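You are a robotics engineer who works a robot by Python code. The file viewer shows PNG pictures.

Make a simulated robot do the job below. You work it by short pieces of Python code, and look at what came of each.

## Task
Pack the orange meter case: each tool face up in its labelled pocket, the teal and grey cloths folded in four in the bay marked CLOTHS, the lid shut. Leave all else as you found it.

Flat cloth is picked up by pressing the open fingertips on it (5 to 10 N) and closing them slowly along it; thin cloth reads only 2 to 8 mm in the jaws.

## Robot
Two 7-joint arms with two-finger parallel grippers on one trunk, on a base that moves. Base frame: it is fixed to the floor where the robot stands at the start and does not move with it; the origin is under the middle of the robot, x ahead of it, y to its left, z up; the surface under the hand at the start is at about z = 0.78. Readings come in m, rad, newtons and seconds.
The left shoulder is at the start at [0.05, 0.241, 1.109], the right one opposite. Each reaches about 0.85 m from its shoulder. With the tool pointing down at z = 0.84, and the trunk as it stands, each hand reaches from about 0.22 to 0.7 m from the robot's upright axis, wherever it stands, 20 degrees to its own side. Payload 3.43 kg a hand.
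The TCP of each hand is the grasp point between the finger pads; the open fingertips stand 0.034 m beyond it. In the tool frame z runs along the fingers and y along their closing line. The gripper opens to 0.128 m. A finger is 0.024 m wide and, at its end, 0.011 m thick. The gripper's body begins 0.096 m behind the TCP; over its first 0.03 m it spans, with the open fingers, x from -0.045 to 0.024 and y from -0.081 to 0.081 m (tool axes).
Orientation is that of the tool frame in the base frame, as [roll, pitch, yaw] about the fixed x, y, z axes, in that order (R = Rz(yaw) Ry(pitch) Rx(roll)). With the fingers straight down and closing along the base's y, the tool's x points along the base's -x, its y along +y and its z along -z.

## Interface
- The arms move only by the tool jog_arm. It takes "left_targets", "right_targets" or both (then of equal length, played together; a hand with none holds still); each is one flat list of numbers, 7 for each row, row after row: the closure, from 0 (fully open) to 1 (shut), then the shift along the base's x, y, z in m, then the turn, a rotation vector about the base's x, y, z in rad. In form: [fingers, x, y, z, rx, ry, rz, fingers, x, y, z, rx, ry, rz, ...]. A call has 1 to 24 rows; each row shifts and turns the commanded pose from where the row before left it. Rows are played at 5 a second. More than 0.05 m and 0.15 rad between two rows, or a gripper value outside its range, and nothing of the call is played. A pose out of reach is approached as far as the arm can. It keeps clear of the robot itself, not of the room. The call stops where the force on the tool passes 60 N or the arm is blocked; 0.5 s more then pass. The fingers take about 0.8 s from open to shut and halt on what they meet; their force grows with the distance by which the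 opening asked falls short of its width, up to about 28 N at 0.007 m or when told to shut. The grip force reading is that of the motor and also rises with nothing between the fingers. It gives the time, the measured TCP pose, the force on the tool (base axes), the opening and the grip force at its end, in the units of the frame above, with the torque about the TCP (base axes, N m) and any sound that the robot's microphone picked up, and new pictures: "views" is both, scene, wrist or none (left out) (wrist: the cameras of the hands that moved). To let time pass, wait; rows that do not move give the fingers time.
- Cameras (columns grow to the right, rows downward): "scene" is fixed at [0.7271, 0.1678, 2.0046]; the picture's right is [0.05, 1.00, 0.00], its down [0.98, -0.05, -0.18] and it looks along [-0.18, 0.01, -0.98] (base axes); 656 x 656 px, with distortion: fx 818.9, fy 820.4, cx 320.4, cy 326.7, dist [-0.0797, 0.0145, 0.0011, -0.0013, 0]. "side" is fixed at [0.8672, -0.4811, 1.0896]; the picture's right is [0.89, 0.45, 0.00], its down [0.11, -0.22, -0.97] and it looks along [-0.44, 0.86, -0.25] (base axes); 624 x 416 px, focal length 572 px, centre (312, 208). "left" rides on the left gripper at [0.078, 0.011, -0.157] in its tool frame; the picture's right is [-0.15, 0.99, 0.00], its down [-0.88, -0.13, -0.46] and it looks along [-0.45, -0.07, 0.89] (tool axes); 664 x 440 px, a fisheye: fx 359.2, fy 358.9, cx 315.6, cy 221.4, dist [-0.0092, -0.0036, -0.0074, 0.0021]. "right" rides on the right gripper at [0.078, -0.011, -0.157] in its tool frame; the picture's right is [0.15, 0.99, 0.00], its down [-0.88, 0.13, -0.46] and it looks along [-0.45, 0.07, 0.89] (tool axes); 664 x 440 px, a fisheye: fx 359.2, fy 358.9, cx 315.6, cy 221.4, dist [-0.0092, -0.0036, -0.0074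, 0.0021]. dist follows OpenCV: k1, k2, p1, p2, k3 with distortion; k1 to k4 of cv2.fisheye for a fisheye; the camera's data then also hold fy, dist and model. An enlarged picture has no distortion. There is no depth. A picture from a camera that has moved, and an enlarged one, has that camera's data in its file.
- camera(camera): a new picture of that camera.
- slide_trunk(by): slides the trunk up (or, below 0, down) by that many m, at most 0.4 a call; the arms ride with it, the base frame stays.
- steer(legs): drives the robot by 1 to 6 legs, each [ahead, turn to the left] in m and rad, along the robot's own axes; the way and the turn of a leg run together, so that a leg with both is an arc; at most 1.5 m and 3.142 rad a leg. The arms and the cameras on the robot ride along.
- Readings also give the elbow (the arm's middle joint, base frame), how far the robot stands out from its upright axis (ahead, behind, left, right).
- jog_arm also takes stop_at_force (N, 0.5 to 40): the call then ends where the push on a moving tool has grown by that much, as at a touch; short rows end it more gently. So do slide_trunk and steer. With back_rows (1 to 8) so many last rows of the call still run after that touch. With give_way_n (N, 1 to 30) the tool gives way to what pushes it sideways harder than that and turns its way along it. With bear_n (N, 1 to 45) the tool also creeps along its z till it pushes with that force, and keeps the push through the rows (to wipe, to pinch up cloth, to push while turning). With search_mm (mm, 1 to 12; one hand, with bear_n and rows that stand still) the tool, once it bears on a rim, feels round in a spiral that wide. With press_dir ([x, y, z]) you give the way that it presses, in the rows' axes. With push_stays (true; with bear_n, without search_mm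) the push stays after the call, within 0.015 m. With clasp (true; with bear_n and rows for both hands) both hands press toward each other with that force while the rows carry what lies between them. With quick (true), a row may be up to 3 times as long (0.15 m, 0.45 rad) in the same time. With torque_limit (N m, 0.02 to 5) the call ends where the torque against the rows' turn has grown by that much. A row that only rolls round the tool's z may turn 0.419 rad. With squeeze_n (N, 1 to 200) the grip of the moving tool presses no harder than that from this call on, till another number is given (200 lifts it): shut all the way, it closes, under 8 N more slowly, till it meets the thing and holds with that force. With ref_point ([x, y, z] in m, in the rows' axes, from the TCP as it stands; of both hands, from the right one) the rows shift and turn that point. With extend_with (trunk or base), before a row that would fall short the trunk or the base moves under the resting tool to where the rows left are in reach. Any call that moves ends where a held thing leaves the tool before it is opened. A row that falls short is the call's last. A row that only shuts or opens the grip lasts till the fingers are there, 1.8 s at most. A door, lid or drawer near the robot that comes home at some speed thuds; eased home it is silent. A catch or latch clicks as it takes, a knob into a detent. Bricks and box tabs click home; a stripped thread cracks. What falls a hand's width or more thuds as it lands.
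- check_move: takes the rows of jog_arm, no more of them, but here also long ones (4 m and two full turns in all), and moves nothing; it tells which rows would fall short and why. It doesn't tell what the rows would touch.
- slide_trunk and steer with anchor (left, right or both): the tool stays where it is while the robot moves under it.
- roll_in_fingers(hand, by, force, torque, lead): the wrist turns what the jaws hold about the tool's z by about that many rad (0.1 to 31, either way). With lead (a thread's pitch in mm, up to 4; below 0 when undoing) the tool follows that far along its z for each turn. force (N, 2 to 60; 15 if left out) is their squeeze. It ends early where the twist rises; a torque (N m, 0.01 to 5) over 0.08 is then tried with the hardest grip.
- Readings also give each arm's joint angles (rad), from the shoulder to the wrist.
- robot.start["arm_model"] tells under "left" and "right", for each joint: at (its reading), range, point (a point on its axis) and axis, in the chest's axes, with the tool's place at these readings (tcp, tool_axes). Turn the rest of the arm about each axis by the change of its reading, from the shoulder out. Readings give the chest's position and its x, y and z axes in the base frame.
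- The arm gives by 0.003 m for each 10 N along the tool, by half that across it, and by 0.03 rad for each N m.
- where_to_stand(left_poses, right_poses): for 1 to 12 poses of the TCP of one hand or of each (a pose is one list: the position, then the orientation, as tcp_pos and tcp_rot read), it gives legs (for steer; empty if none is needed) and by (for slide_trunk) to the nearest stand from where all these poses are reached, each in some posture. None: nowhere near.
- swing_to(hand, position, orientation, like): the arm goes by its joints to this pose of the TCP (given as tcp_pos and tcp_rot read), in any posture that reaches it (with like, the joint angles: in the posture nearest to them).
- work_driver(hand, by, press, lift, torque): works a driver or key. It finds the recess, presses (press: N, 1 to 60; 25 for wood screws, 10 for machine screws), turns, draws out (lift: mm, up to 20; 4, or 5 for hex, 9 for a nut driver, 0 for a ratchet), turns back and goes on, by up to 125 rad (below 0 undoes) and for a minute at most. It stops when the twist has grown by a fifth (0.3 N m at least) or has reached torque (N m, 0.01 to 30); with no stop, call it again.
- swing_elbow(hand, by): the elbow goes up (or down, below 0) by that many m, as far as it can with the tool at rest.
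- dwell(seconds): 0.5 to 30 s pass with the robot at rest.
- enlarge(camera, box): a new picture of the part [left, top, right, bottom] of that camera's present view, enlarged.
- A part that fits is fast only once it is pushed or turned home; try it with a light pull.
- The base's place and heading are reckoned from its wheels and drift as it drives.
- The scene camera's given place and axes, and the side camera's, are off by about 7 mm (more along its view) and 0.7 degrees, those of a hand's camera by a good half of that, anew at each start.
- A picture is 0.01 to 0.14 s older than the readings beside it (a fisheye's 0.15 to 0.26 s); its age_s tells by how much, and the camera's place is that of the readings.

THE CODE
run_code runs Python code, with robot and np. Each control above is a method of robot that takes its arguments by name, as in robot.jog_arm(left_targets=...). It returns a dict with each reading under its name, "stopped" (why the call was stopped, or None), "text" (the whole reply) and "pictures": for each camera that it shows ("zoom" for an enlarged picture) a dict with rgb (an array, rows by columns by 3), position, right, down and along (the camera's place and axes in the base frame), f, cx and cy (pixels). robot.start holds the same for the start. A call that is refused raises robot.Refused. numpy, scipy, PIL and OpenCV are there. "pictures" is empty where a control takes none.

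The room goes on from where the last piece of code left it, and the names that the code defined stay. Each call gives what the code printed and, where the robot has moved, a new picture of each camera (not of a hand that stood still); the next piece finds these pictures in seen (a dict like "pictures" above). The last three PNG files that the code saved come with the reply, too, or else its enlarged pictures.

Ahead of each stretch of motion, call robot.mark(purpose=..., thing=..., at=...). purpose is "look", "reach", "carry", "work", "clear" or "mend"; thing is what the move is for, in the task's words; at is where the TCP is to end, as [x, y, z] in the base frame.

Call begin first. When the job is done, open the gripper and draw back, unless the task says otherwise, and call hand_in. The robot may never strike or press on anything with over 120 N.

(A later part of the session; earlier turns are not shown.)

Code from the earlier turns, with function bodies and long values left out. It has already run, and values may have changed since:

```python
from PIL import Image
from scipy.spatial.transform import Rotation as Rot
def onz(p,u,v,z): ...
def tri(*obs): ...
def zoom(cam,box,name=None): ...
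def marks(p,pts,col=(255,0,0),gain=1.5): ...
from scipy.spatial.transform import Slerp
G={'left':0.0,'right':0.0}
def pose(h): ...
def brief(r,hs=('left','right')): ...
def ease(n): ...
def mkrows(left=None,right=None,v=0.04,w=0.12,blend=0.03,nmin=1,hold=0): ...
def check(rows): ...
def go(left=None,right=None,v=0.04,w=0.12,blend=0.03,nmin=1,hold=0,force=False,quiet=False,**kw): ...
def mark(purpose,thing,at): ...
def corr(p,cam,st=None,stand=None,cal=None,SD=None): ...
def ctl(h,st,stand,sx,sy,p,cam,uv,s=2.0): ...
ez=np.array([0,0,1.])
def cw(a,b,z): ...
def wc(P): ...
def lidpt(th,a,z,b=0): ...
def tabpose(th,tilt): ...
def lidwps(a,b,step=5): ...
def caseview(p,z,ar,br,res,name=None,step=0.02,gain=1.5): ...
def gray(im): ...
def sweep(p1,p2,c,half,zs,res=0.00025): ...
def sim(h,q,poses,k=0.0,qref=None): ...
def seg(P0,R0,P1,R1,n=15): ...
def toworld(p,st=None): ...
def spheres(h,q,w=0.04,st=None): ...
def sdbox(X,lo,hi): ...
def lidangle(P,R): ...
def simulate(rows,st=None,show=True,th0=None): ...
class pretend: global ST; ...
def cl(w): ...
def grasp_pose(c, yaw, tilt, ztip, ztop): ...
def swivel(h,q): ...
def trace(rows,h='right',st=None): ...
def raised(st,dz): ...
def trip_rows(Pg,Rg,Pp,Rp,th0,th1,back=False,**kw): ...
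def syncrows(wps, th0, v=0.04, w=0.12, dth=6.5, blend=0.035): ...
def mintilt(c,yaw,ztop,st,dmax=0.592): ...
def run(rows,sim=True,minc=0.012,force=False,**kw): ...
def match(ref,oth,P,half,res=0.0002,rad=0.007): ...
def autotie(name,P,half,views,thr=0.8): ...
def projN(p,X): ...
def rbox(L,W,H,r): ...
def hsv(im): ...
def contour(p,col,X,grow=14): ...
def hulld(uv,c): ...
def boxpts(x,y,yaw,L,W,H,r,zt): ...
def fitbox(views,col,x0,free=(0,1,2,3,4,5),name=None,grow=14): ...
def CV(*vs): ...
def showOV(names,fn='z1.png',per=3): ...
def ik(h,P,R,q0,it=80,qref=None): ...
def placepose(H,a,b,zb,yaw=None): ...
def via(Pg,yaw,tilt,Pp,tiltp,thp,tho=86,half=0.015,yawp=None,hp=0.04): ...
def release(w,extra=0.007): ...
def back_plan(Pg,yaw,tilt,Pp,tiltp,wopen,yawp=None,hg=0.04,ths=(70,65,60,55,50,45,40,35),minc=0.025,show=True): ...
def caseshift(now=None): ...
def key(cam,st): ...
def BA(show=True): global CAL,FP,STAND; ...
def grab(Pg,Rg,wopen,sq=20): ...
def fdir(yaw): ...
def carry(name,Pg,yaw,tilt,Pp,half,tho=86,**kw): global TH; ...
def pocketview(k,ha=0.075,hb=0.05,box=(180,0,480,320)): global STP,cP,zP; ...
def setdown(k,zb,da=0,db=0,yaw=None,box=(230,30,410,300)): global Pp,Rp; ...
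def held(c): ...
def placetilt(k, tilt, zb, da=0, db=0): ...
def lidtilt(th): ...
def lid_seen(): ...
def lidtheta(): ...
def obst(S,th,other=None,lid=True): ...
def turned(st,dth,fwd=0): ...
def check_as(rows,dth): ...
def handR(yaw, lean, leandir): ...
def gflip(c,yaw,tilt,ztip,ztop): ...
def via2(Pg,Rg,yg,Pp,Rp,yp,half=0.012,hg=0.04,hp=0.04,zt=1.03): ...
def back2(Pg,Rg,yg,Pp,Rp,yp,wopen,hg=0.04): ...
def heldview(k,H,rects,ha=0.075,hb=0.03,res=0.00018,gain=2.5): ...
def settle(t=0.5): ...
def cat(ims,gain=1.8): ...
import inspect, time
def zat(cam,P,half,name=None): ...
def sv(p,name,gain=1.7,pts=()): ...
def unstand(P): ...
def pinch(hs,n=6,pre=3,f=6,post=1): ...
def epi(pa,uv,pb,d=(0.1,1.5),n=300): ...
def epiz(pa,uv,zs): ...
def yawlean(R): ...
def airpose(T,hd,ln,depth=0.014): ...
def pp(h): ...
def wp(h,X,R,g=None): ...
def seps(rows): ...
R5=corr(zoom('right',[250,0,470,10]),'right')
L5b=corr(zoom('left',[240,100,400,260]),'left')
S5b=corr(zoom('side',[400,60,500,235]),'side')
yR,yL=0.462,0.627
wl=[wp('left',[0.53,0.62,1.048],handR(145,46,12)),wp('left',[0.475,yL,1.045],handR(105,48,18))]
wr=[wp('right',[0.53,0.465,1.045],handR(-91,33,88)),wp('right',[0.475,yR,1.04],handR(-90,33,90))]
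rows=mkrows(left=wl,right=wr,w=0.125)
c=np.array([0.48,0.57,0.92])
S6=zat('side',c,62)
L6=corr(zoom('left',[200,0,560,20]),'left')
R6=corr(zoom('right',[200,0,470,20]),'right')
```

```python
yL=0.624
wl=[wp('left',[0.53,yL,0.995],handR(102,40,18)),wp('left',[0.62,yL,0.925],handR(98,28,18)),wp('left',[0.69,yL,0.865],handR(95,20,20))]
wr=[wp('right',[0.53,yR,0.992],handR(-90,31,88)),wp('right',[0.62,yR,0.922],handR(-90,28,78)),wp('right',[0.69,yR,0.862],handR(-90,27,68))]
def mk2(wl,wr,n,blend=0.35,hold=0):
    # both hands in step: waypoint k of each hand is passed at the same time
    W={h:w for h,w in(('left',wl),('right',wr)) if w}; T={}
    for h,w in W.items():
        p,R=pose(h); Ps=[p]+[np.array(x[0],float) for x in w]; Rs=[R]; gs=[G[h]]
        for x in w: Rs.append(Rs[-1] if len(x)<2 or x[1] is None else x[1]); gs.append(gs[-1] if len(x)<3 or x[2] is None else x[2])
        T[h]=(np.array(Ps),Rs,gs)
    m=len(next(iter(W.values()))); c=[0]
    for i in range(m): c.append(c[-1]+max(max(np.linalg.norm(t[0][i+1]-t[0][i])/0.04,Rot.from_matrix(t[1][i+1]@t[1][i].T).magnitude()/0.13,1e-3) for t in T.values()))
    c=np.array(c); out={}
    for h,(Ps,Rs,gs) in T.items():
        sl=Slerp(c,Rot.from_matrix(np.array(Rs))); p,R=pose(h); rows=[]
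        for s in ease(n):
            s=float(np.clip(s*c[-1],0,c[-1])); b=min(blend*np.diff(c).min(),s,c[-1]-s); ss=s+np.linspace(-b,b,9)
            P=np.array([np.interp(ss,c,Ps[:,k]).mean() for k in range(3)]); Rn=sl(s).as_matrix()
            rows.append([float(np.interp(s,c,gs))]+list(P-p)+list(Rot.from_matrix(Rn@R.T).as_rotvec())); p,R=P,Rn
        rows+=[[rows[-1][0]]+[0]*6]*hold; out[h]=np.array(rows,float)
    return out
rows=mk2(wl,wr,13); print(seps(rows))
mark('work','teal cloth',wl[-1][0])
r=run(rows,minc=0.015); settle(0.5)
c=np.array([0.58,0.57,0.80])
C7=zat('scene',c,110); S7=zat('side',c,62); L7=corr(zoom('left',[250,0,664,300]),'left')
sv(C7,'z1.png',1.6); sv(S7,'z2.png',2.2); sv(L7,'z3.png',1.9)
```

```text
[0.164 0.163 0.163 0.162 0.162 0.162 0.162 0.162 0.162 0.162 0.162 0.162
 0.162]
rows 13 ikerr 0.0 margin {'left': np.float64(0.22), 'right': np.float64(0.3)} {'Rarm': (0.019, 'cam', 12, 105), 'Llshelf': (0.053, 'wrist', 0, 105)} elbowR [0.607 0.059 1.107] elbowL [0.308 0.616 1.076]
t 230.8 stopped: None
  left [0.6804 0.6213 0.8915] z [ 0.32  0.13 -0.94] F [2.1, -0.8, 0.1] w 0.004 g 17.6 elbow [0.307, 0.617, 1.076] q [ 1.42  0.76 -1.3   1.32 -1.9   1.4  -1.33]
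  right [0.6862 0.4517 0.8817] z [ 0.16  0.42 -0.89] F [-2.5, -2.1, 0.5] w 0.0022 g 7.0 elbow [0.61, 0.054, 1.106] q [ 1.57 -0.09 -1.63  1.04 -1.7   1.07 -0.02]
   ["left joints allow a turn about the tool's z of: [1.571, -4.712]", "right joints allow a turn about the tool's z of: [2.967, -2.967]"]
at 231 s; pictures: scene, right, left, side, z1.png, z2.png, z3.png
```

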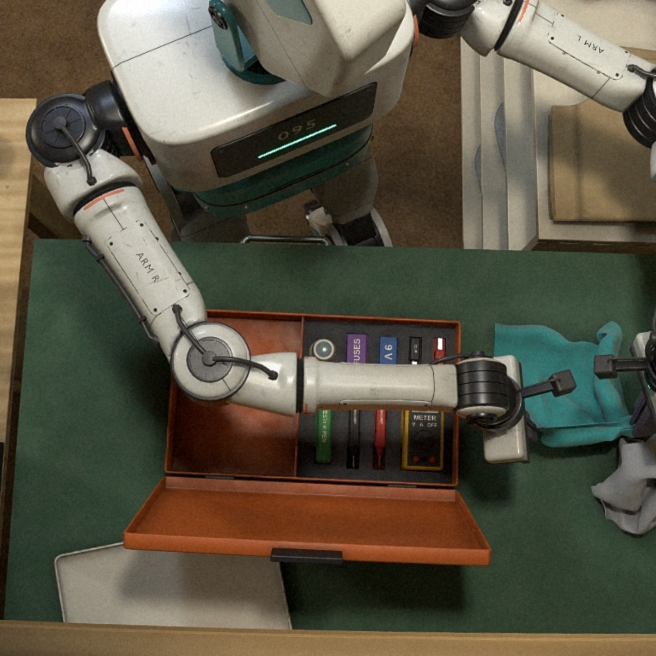

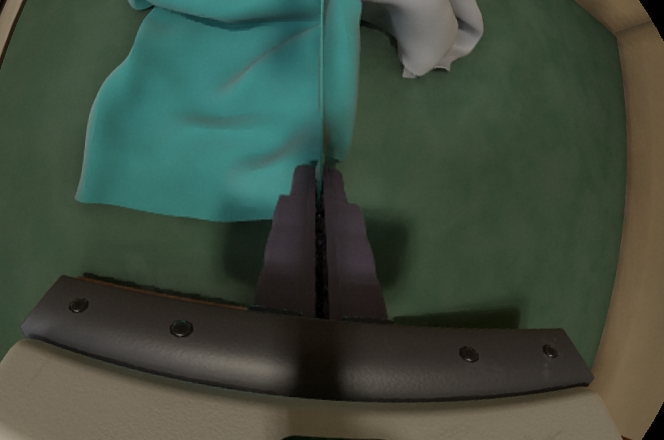

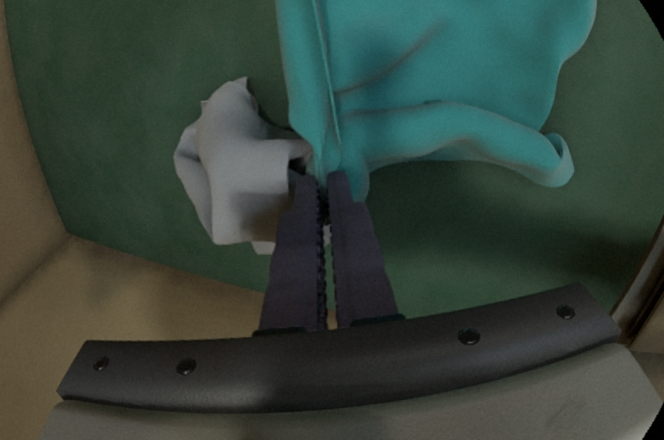

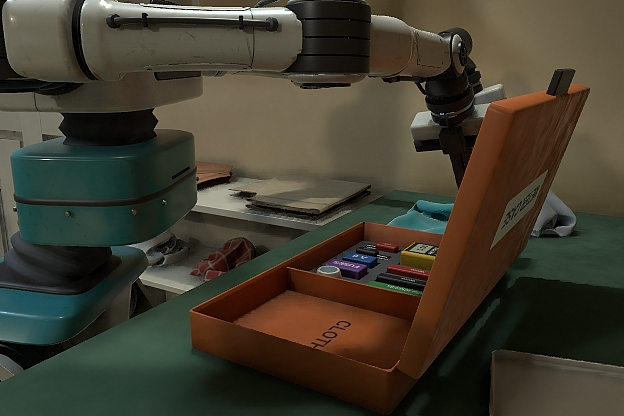

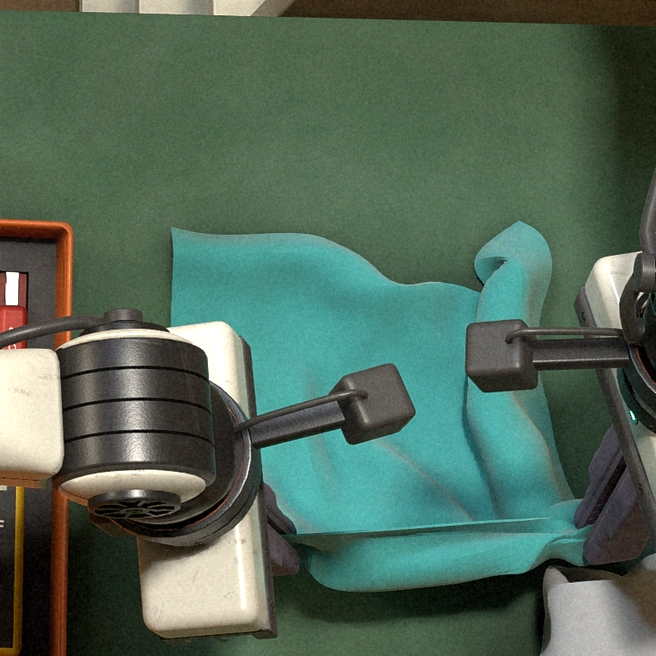

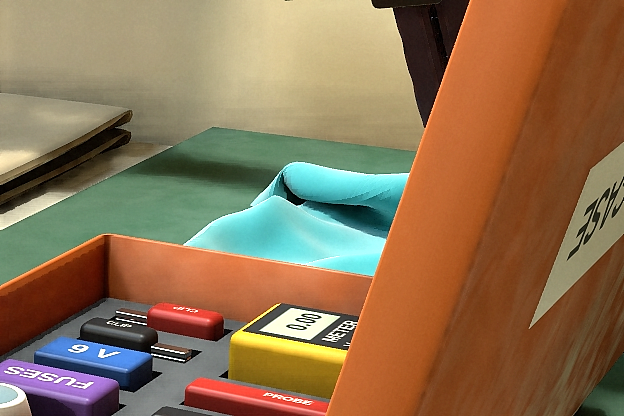

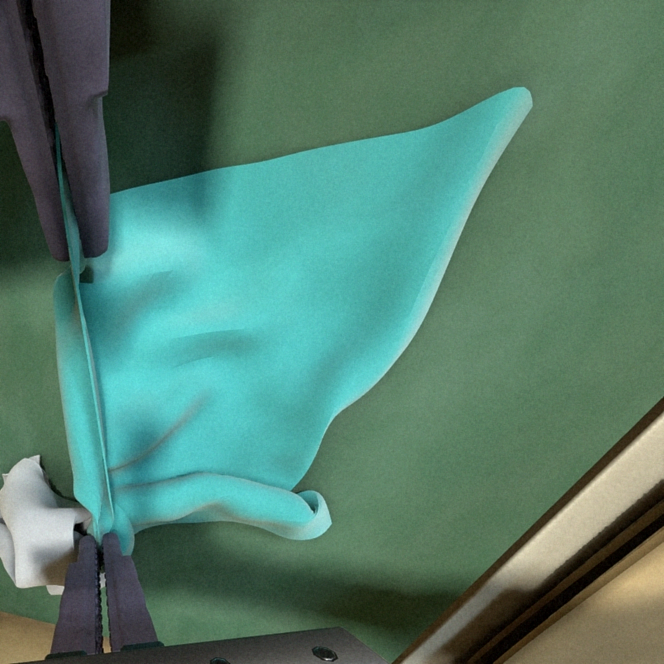

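```python
brief({})
L7b=corr(zoom('left',[420,50,610,240]),'left'); sv(L7b,'z1.png',2.2)
L7c=corr(zoom('left',[260,60,450,250]),'left'); sv(L7c,'z2.png',2.2)
R7=corr(zoom('right',[110,0,400,10]),'right'); sv(R7,'z3.png',1.9)
print('K',onz(C7,172,228,0.784).round(3),'Dtop',tri((C7,519,222),(L7,330,522)))
for uv in((300,234),(400,284),(478,292),(548,400),(575,500)): print(uv,onz(C7,*uv,0.79).round(3))
```

```text
t None stopped: None
  left [0.6803 0.6213 0.8907] z [ 0.32  0.12 -0.94] F [1.5, -1.0, -0.3] w 0.004 g 16.9 elbow [0.306, 0.617, 1.076] q [ 1.41  0.76 -1.3   1.32 -1.9   1.39 -1.33]
  right [0.6862 0.4518 0.8821] z [ 0.16  0.42 -0.89] F [-2.1, -2.5, 0.2] w 0.0022 g 7.0 elbow [0.611, 0.054, 1.107] q [ 1.57 -0.09 -1.63  1.05 -1.7   1.07 -0.02]
   ['']
K [0.521 0.447 0.784] Dtop (array([0.5247, 0.627 , 0.786 ]), [0.0018, 0.0018])
(300, 234) [0.527 0.512 0.79 ]
(400, 284) [0.556 0.562 0.79 ]
(478, 292) [0.561 0.602 0.79 ]
(548, 400) [0.619 0.633 0.79 ]
(575, 500) [0.671 0.641 0.79 ]
at 231 s; pictures: z1.png, z2.png, z3.png
```

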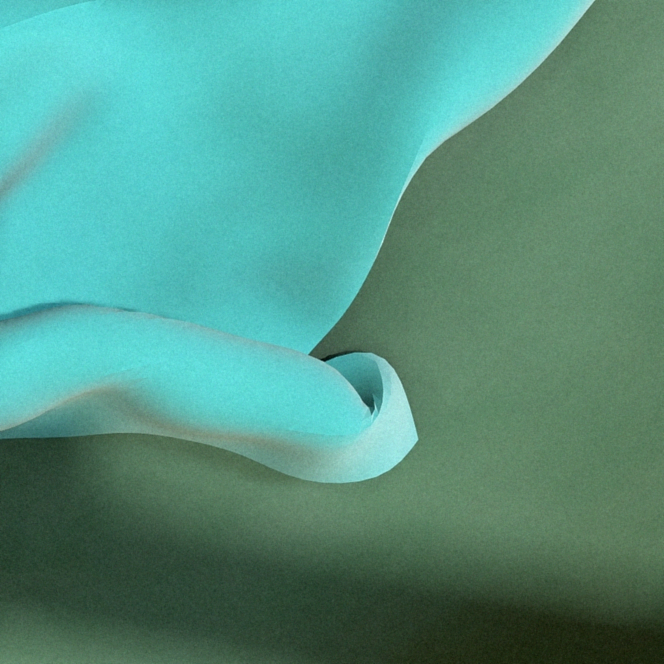

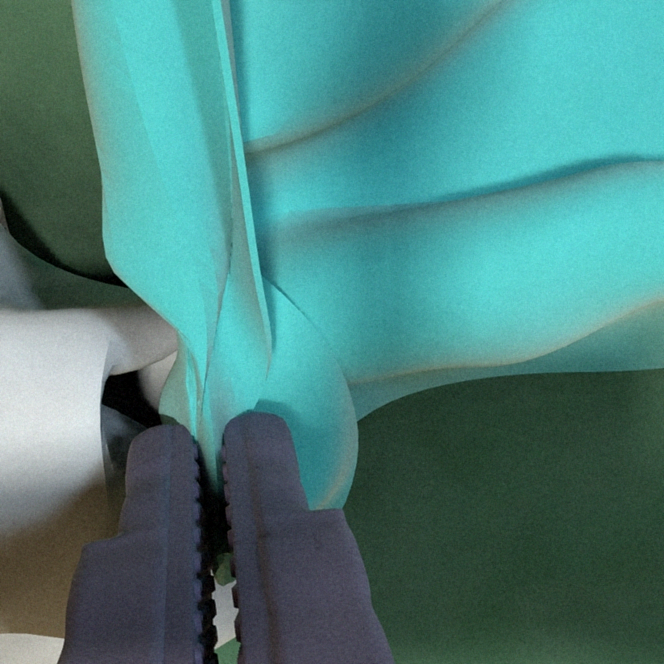

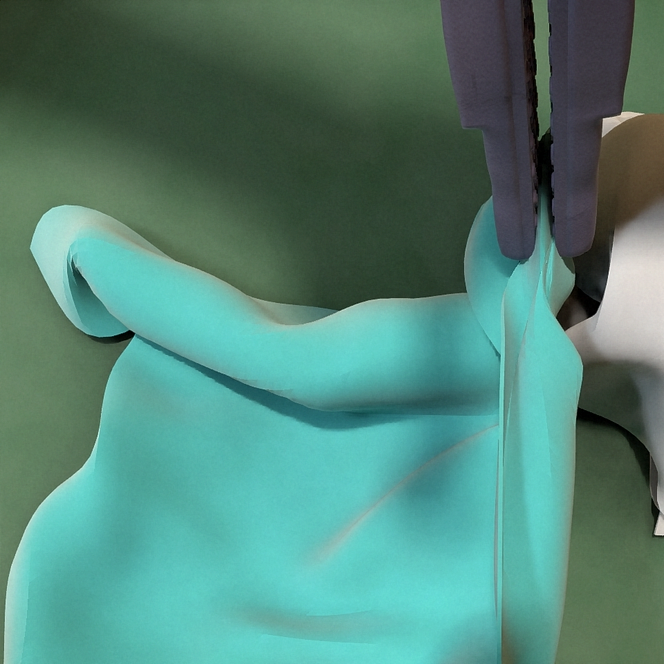

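```python
P,R=pose('left')
rows=mkrows(left=[(P+np.array([0,0.002,0.002]),R,cl(0.035))],nmin=3)
r2=mkrows(left=[(P+np.array([-0.02,0.03,0.07]),R,cl(0.04))]); r2['left'][:,0]=cl(0.04)
rows['left'][:,1:]=0; rows['left']=np.vstack([rows['left'],r2['left']])
mark('mend','teal cloth',P+np.array([-0.02,0.03,0.07]))
r=run(rows,minc=0.015); settle(0.5)
c=np.array([0.66,0.62,0.81])
C8=zat('scene',c,60); L8=zat('left',c,90); R8=corr(zoom('right',[170,0,420,10]),'right')
sv(C8,'z1.png',1.6); sv(L8,'z2.png',2.1); sv(R8,'z3.png',1.9)
```

```text
rows 5 ikerr 0.0 margin {'left': np.float64(0.49)} {'Rarm': (0.023, 'cam', 0, 105)} elbowR [0.61  0.054 1.106] elbowL [0.294 0.625 1.105]
t 233.8 stopped: None
  left [0.6605 0.6521 0.961 ] z [ 0.32  0.12 -0.94] F [2.0, 0.0, 1.0] w 0.0403 g 0.1 elbow [0.294, 0.625, 1.104] q [ 1.52  0.82 -1.25  1.29 -1.83  1.52 -1.42]
   ["left joints allow a turn about the tool's z of: [1.571, -4.538]"]
at 235 s; pictures: scene, left, side, z1.png, z2.png, z3.png
```

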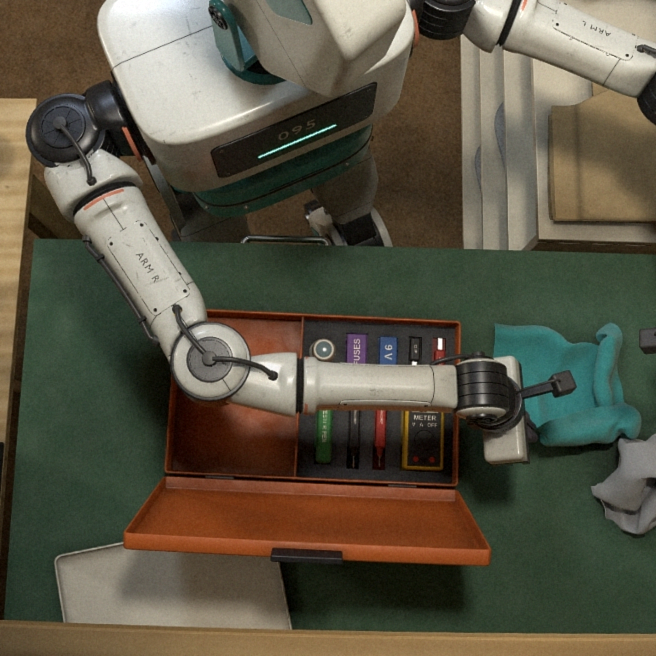

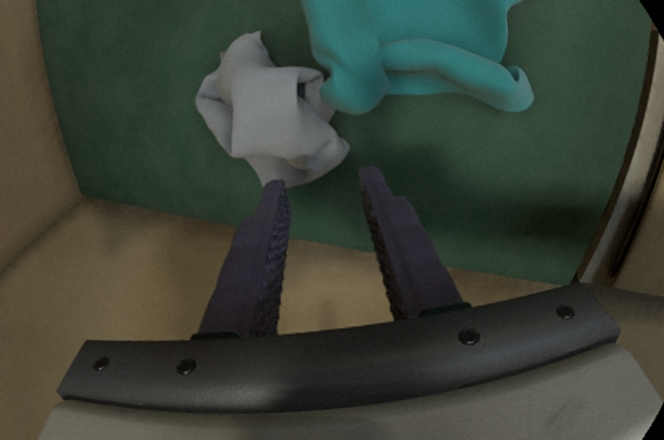

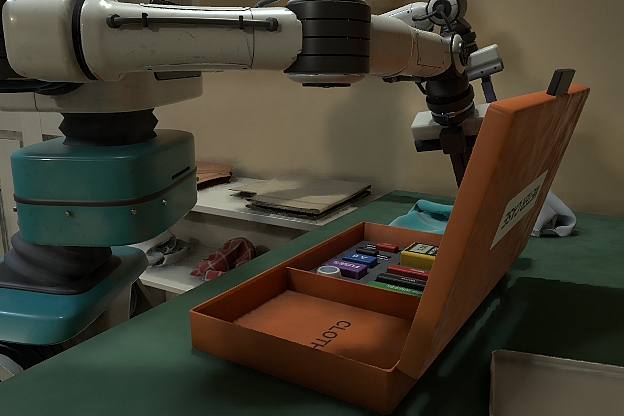

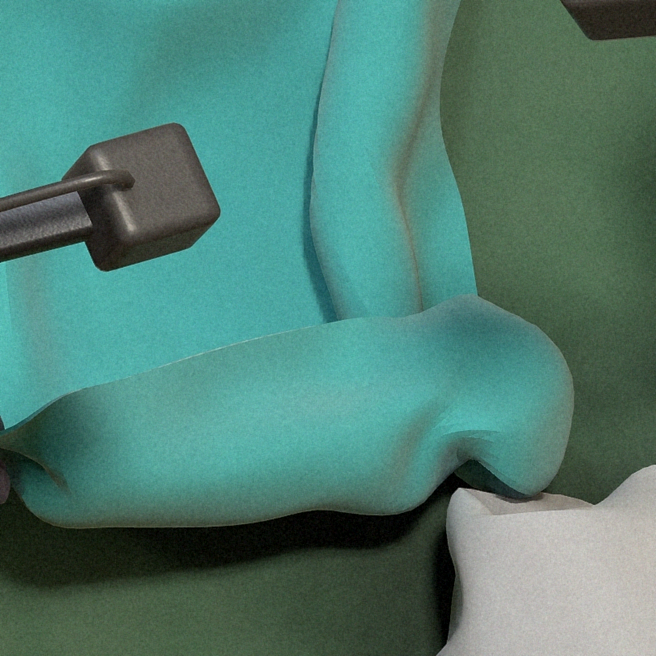

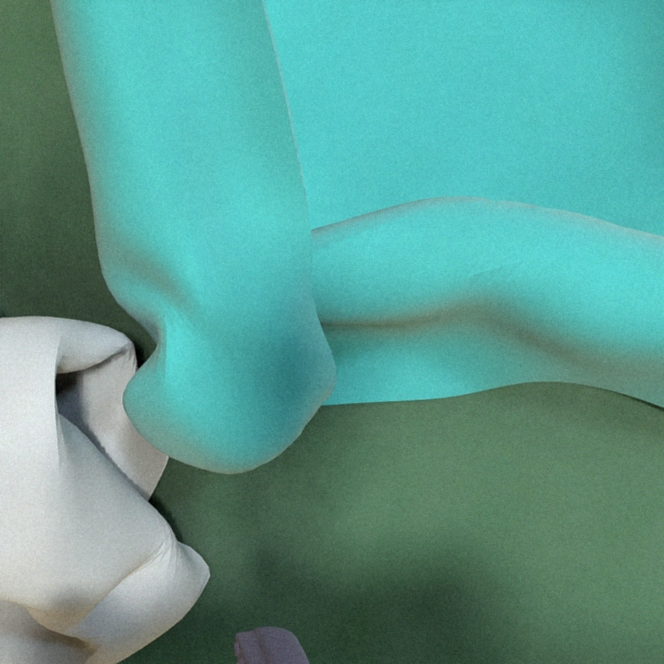

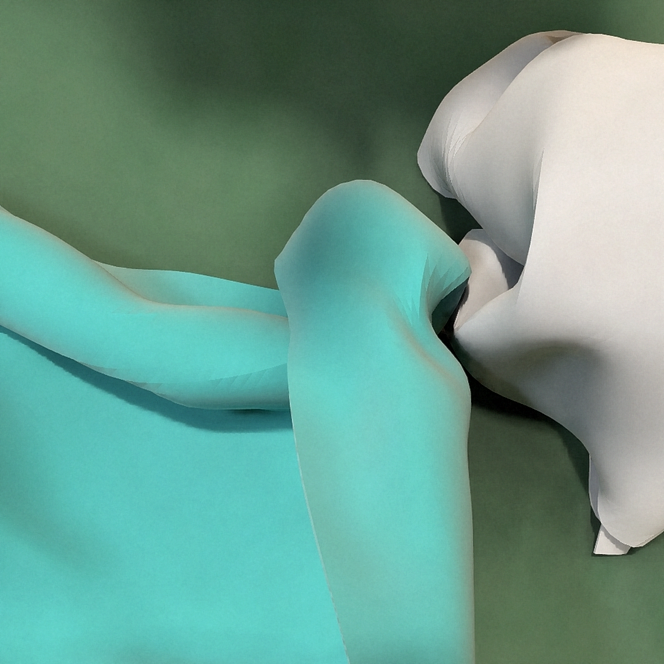

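```python
Dp=np.array([0.535,0.625,0.79]); Kp=np.array([0.53,0.455,0.785])
CD=zat('scene',Dp,26); LD=zat('left',Dp,45); SD_=zat('side',Dp,20); RD=corr(zoom('right',[110,0,190,30]),'right')
CK=zat('scene',Kp,28); RK=zat('right',Kp,50)
Image.fromarray(cat([marks(CD,[],gain=1.6),marks(LD,[],gain=2.0)])).save('z1.png')
Image.fromarray(cat([marks(SD_,[],gain=1.8),marks(RD,[],gain=1.8)])).save('z2.png')
Image.fromarray(cat([marks(CK,[],gain=1.6),marks(RK,[],gain=1.8)])).save('z3.png')
print('D',tri((L7b,417,440),(R7,30,248),(C7,519,222)))
print('ridge end',tri((L7b,372,415),(R7,75,258),(C7,506,259)))
print('loop',tri((L7b,365,352),(R7,90,335),(C7,477,270)))
```

```text
D (array([0.5245, 0.627 , 0.7871]), [0.0012, 0.0005, 0.0016])
ridge end (array([0.5485, 0.6091, 0.8138]), [0.0011, 0.001, 0.0006])
loop (array([0.55  , 0.597 , 0.7994]), [0.001, 0.0019, 0.0027])
at 235 s; pictures: z1.png, z2.png, z3.png
```

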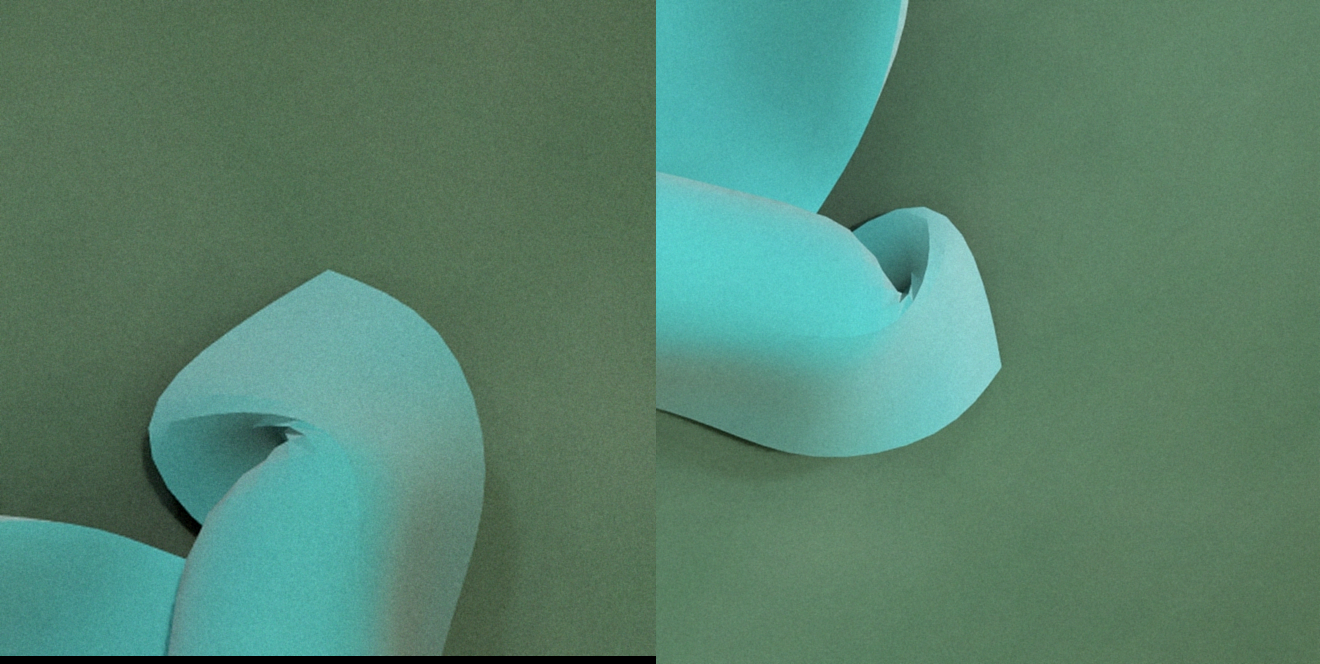

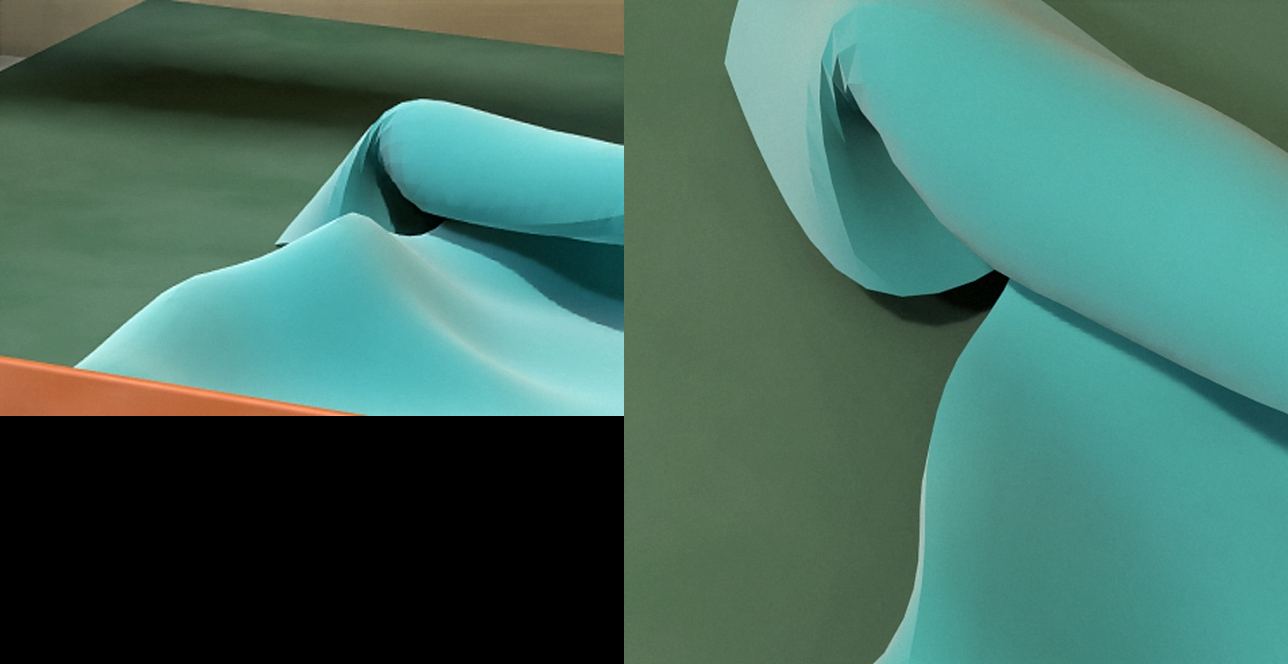

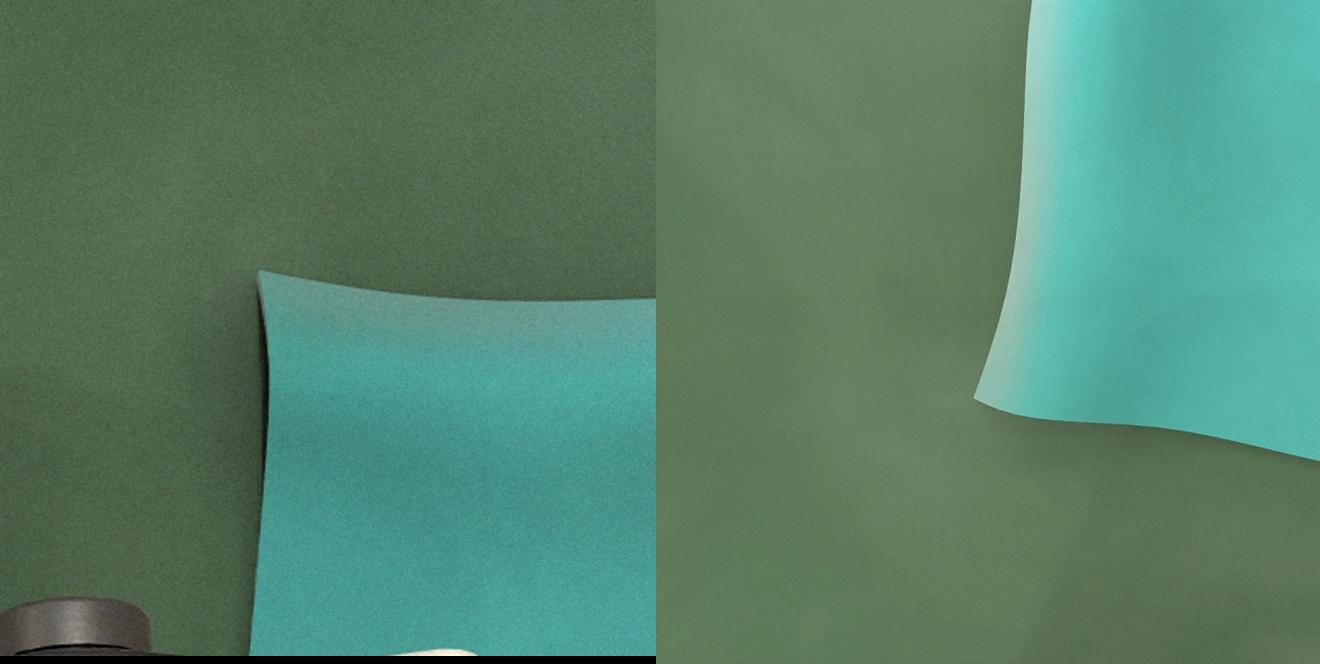

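```python
Kc,e=tri((CK,260,271),(RK,318,398)); print(Kc,e)
ZT=0.7815
def tablepose(c,yaw,lean=0,leandir=0,h=0.0):
    # TCP such that the lowest fingertip edge is h above the table, pad centre (at 8 mm height) over c
    R=handR(yaw,lean,leandir); z=R[:,2]; l=np.radians(lean)
    tz=ZT+h+0.034*np.cos(l)+0.011*np.sin(l); t=(tz-(ZT+h+0.008))/np.cos(l)
    return np.array([c[0]-z[0]*t,c[1]-z[1]*t,tz]),R
u=np.array([np.cos(np.radians(25)),np.sin(np.radians(25))]); v=np.array([-u[1],u[0]])
cK=Kc[:2]+u*0.014+v*0.008
PK,RKg=tablepose(cK,-65,24,115); PD,RDg=tablepose([0.531,0.628],92)
print(PK,PD)
P,R=pose('right'); Pl,Rl=pose('left')
ra=mkrows(right=[(P,R,cl(0.03))],nmin=2)
G0=dict(G); G['right']=cl(0.03)
wr=[(P+np.array([-0.005,-0.008,0.04]),R,cl(0.04)),(PK+np.array([0.02,-0.003,0.075]),handR(-70,24,108),cl(0.044)),(PK+ez*0.035,RKg,cl(0.044))]
wl=[(Pl+np.array([-0.03,0,0]),Rl,cl(0.04)),(PD+np.array([0.015,0.005,0.095]),handR(92,4,20),cl(0.04)),(PD+ez*0.05,RDg,cl(0.04))]
rows=mk2(wl,wr,9); G.update(G0)
rows={'right':np.vstack([ra['right'],rows['right']]),'left':np.vstack([[[G['left']]+[0]*6]*len(ra['right']),rows['left']])}
mark('reach','teal cloth',PK)
r=run(rows,minc=0.015); settle(0.5)
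LD=zat('left',Dp,70); RK=zat('right',Kp,70)
def feet(h,Pg,Rg,w):
    c=Pg+Rg[:,2]*0.034; return [c+Rg[:,1]*s*w/2+Rg[:,0]*t*0.012 for s in(-1,1) for t in(-1,1)]
sv(LD,'z1.png',2.0,feet('left',PD,RDg,0.04)); sv(RK,'z2.png',1.8,feet('right',PK,RKg,0.044))
```

```text
[0.5206 0.4465 0.7853] [0.0002, 0.0002]
[0.5351 0.4485 0.817 ] [0.531  0.628  0.8155]
rows 11 ikerr 0.0 margin {'right': np.float64(0.27), 'left': np.float64(0.33)} {'Rarm': (0.041, 'cam', 10, 105)} elbowR [0.602 0.066 1.078] elbowL [0.232 0.645 1.082]
t 237.7 stopped: None
  right [0.5351 0.4486 0.8514] z [-0.16  0.37 -0.91] F [-2.0, -0.1, 0.5] w 0.0432 g 0.0 elbow [0.604, 0.061, 1.078] q [ 1.47 -0.12 -1.58  1.23 -1.55  1.13 -0.3 ]
  left [0.5305 0.6276 0.8655] z [ 0.  0. -1.] F [0.4, 2.1, 2.6] w 0.0403 g 0.1 elbow [0.231, 0.645, 1.076] q [ 1.36  1.02 -1.3   1.55 -1.68  1.66 -1.41]
   ["left joints allow a turn about the tool's z of: [1.571, -4.363]", "right joints allow a turn about the tool's z of: [3.316, -2.618]"]
at 238 s; pictures: scene, right, left, side, z1.png, z2.png
```

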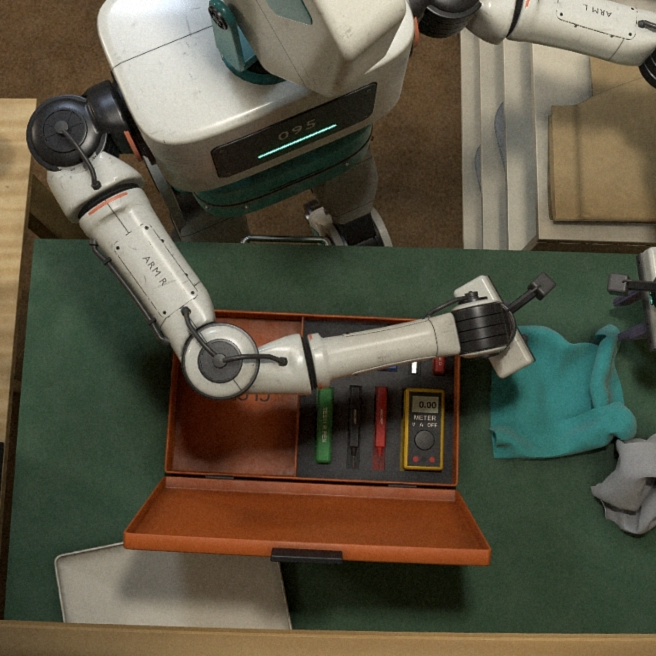

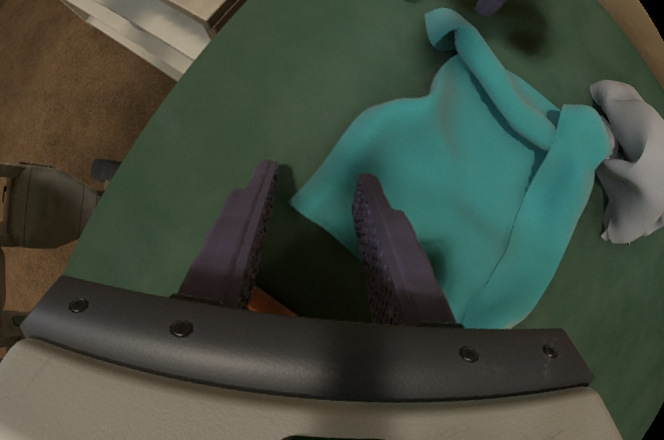

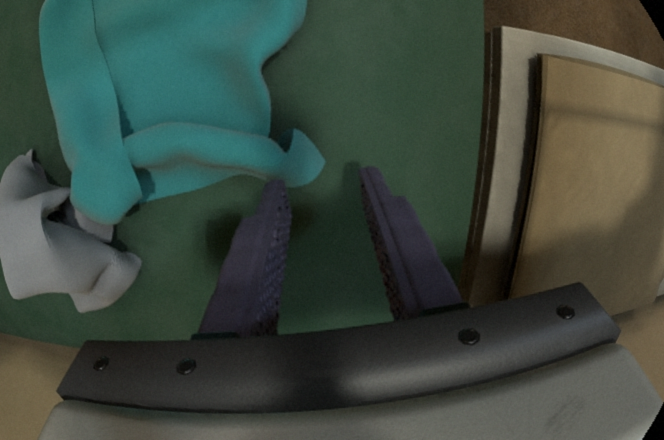

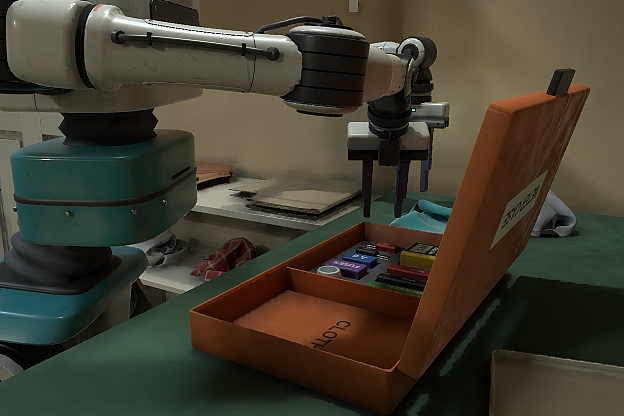

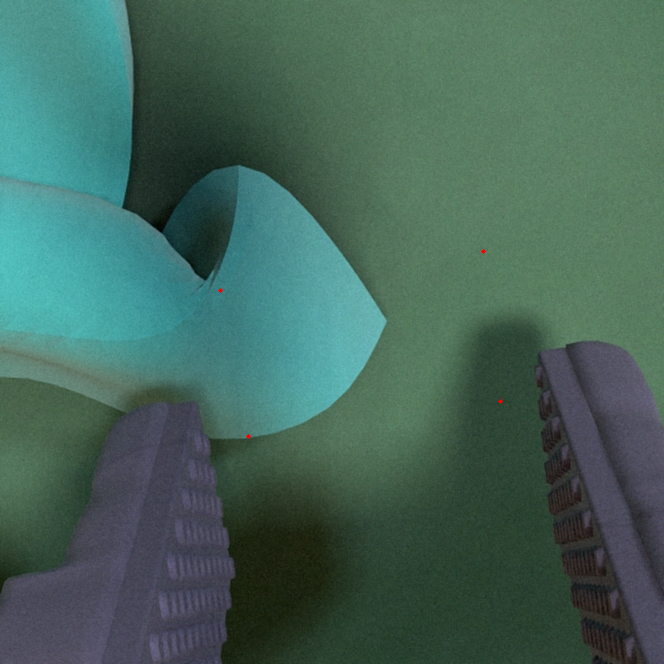

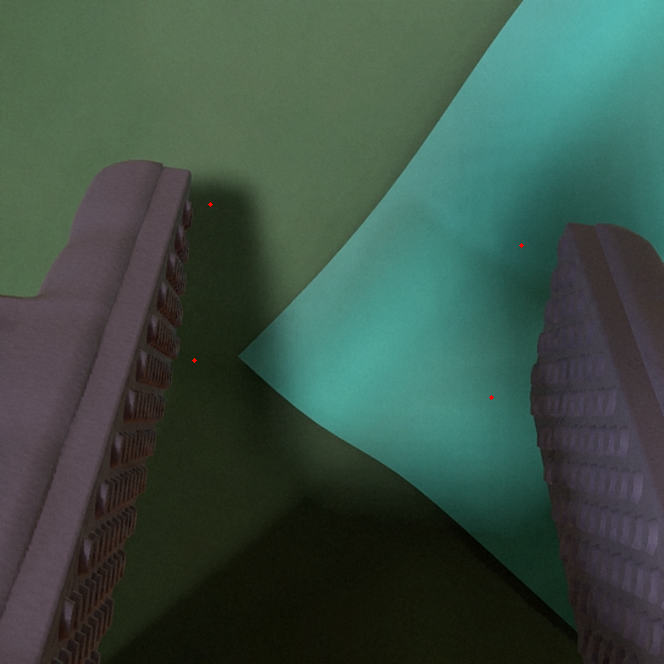

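```python
PK2=PK+np.r_[-v*0.002,0.003]; PD2=PD+np.array([0.001,-0.001,0.004])
go(left=[(PD2,RDg)],right=[(PK2,RKg)],v=0.025)
r=pinch(['left','right'],n=6,pre=2)
LD=zat('left',pp('left'),60); RK=zat('right',pp('right'),60); SK=zat('side',pp('right'),28)
sv(LD,'z1.png',2.0); sv(RK,'z2.png',1.8); sv(SK,'z3.png',2.0)
```

```text
t 238.9 stopped: None
  left [0.5317 0.628  0.8192] z [-0. -0. -1.] F [0.6, 0.9, 2.8] w 0.0403 g 0.1 elbow [0.232, 0.642, 1.06] q [ 1.28  1.01 -1.32  1.52 -1.72  1.56 -1.42]
  right [0.5361 0.4466 0.8198] z [-0.17  0.37 -0.91] F [-1.6, -0.5, 1.7] w 0.0432 g 0.2 elbow [0.602, 0.061, 1.061] q [ 1.42 -0.12 -1.61  1.21 -1.57  1.1  -0.32]
   ["left joints allow a turn about the tool's z of: [1.571, -4.363]", "right joints allow a turn about the tool's z of: [3.316, -2.618]"]
t 247.8 stopped: None
  left [0.5317 0.627  0.8159] z [ 0.  0. -1.] F [0.6, 4.1, 6.4] w 0.0 g 13.5 elbow [0.232, 0.642, 1.059] q [ 1.27  1.   -1.32  1.52 -1.73  1.56 -1.41]
  right [0.5351 0.4485 0.8176] z [-0.17  0.37 -0.91] F [0.0, -0.8, 5.8] w 0.0063 g 6.6 elbow [0.6, 0.064, 1.06] q [ 1.42 -0.13 -1.62  1.2  -1.58  1.09 -0.32]
   ["left joints allow a turn about the tool's z of: [1.571, -4.363]", "right joints allow a turn about the tool's z of: [3.316, -2.618]"]
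at 248 s; pictures: scene, right, left, side, z1.png, z2.png, z3.png
```

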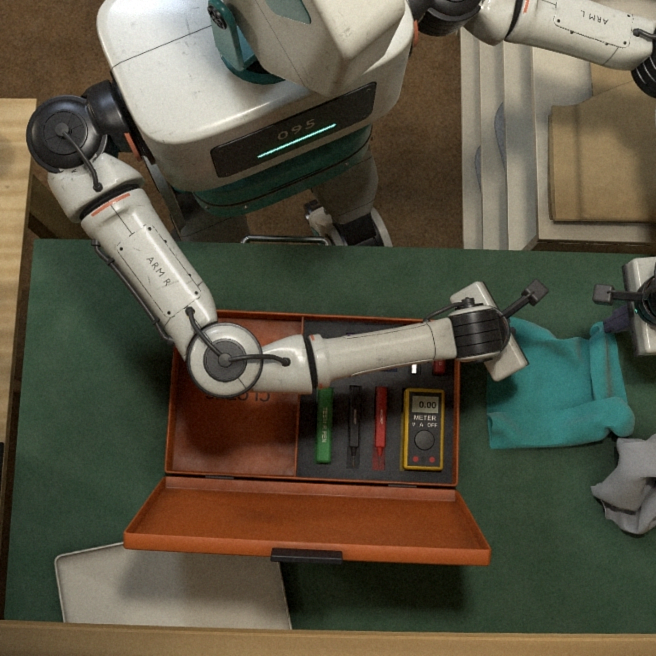

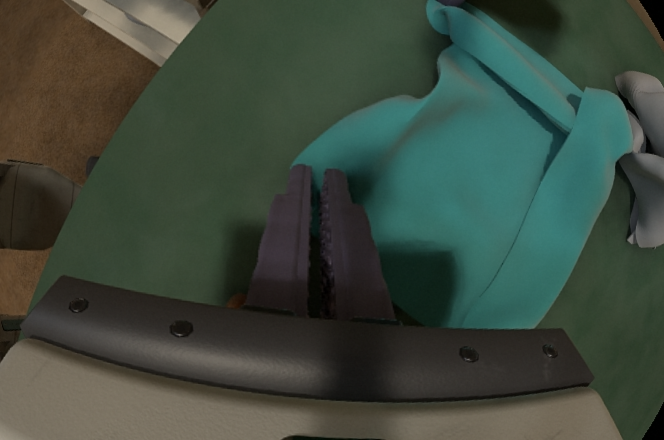

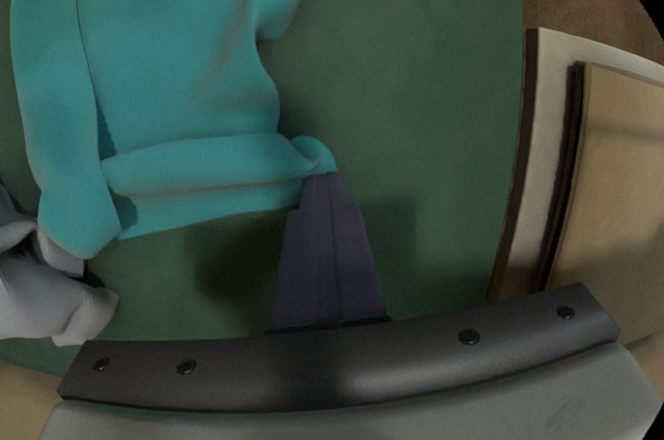

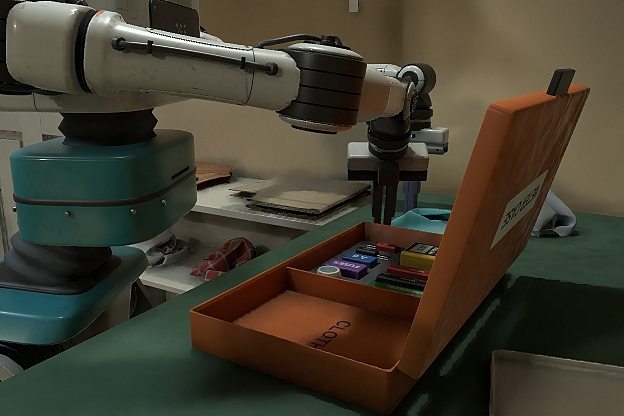

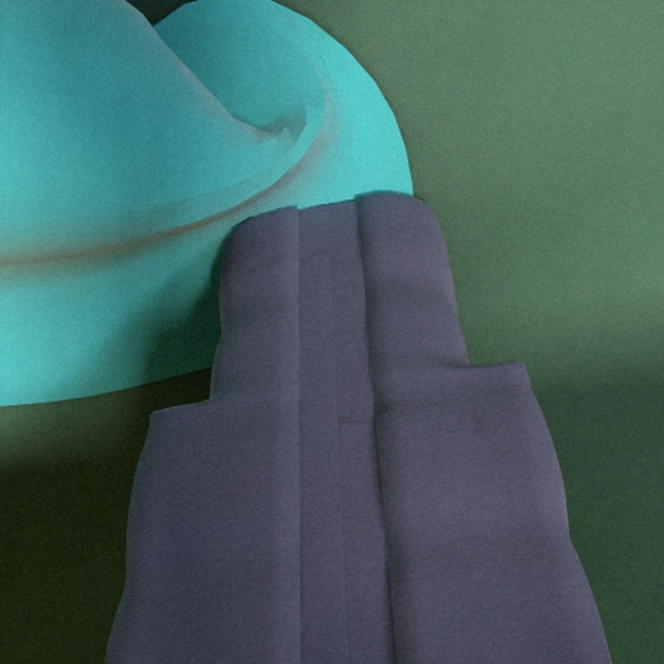

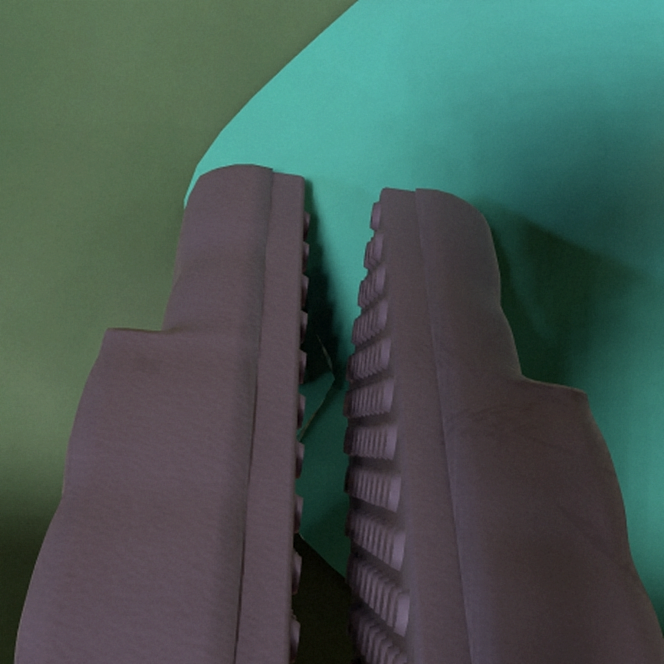

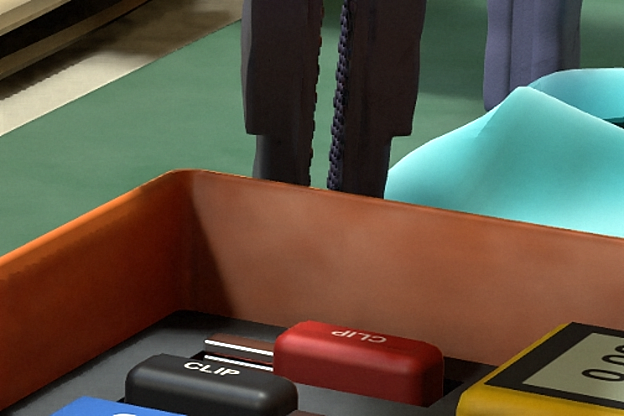

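```python
print(r['text'])
r=settle(0.5); brief(r)
RK=corr(zoom('right',[290,150,360,260]),'right'); sv(RK,'z1.png',3.0)
CK=zat('scene',pp('right'),28); sv(CK,'z2.png',1.6)
```

```text
time_s: 247.8
left_tcp_pos: [0.5317, 0.627, 0.8159]
left_tcp_rot: [3.142, 0.003, -1.531]
left_force: [0.6, 4.1, 6.4]
left_mean force: [0.46, 3.0, 5.18]
left_moment: [-0.09, 0.15, -0.28]
left_width: 0.0
left_grip_force: 13.5
left_joint angles: [1.271, 1.005, -1.323, 1.524, -1.731, 1.557, -1.414]
left_elbow: [0.232, 0.642, 1.059]
right_tcp_pos: [0.5351, 0.4485, 0.8176]
right_tcp_rot: [3.138, -0.417, 2.007]
right_force: [0.0, -0.8, 5.8]
right_mean force: [0.31, -0.33, 5.41]
right_moment: [-0.07, -0.15, -0.07]
right_width: 0.0063
right_grip_force: 6.6
right_joint angles: [1.415, -0.129, -1.618, 1.199, -1.578, 1.091, -0.323]
right_elbow: [0.6, 0.064, 1.06]
left joints allow a turn about the tool's z of: [1.571, -4.363]
right joints allow a turn about the tool's z of: [3.316, -2.618]
trunk travel left (down, up): [-0.28, 0.121]
robot x, y, heading: [0.2059, 0.0975, 0.383]
stands out: [0.57, 0.28, 0.56, 0.3]
chest position: [0.2061, 0.1003, 1.108]
chest axes: [[0.9278, 0.3732, 0.0008], [-0.3732, 0.9278, 0.0006], [-0.0005, -0.0008, 1.0]]
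t 248.3 stopped: None
  left [0.5317 0.627  0.8159] z [ 0.  0. -1.] F [0.7, 4.0, 6.3] w 0.0 g 13.5 elbow [0.232, 0.642, 1.059] q [ 1.27  1.   -1.32  1.52 -1.73  1.56 -1.41]
  right [0.5351 0.4485 0.8176] z [-0.17  0.37 -0.91] F [0.0, -0.6, 5.7] w 0.0063 g 6.8 elbow [0.6, 0.064, 1.06] q [ 1.42 -0.13 -1.62  1.2  -1.58  1.09 -0.32]
at 248 s; pictures: scene, side, z1.png, z2.png
```

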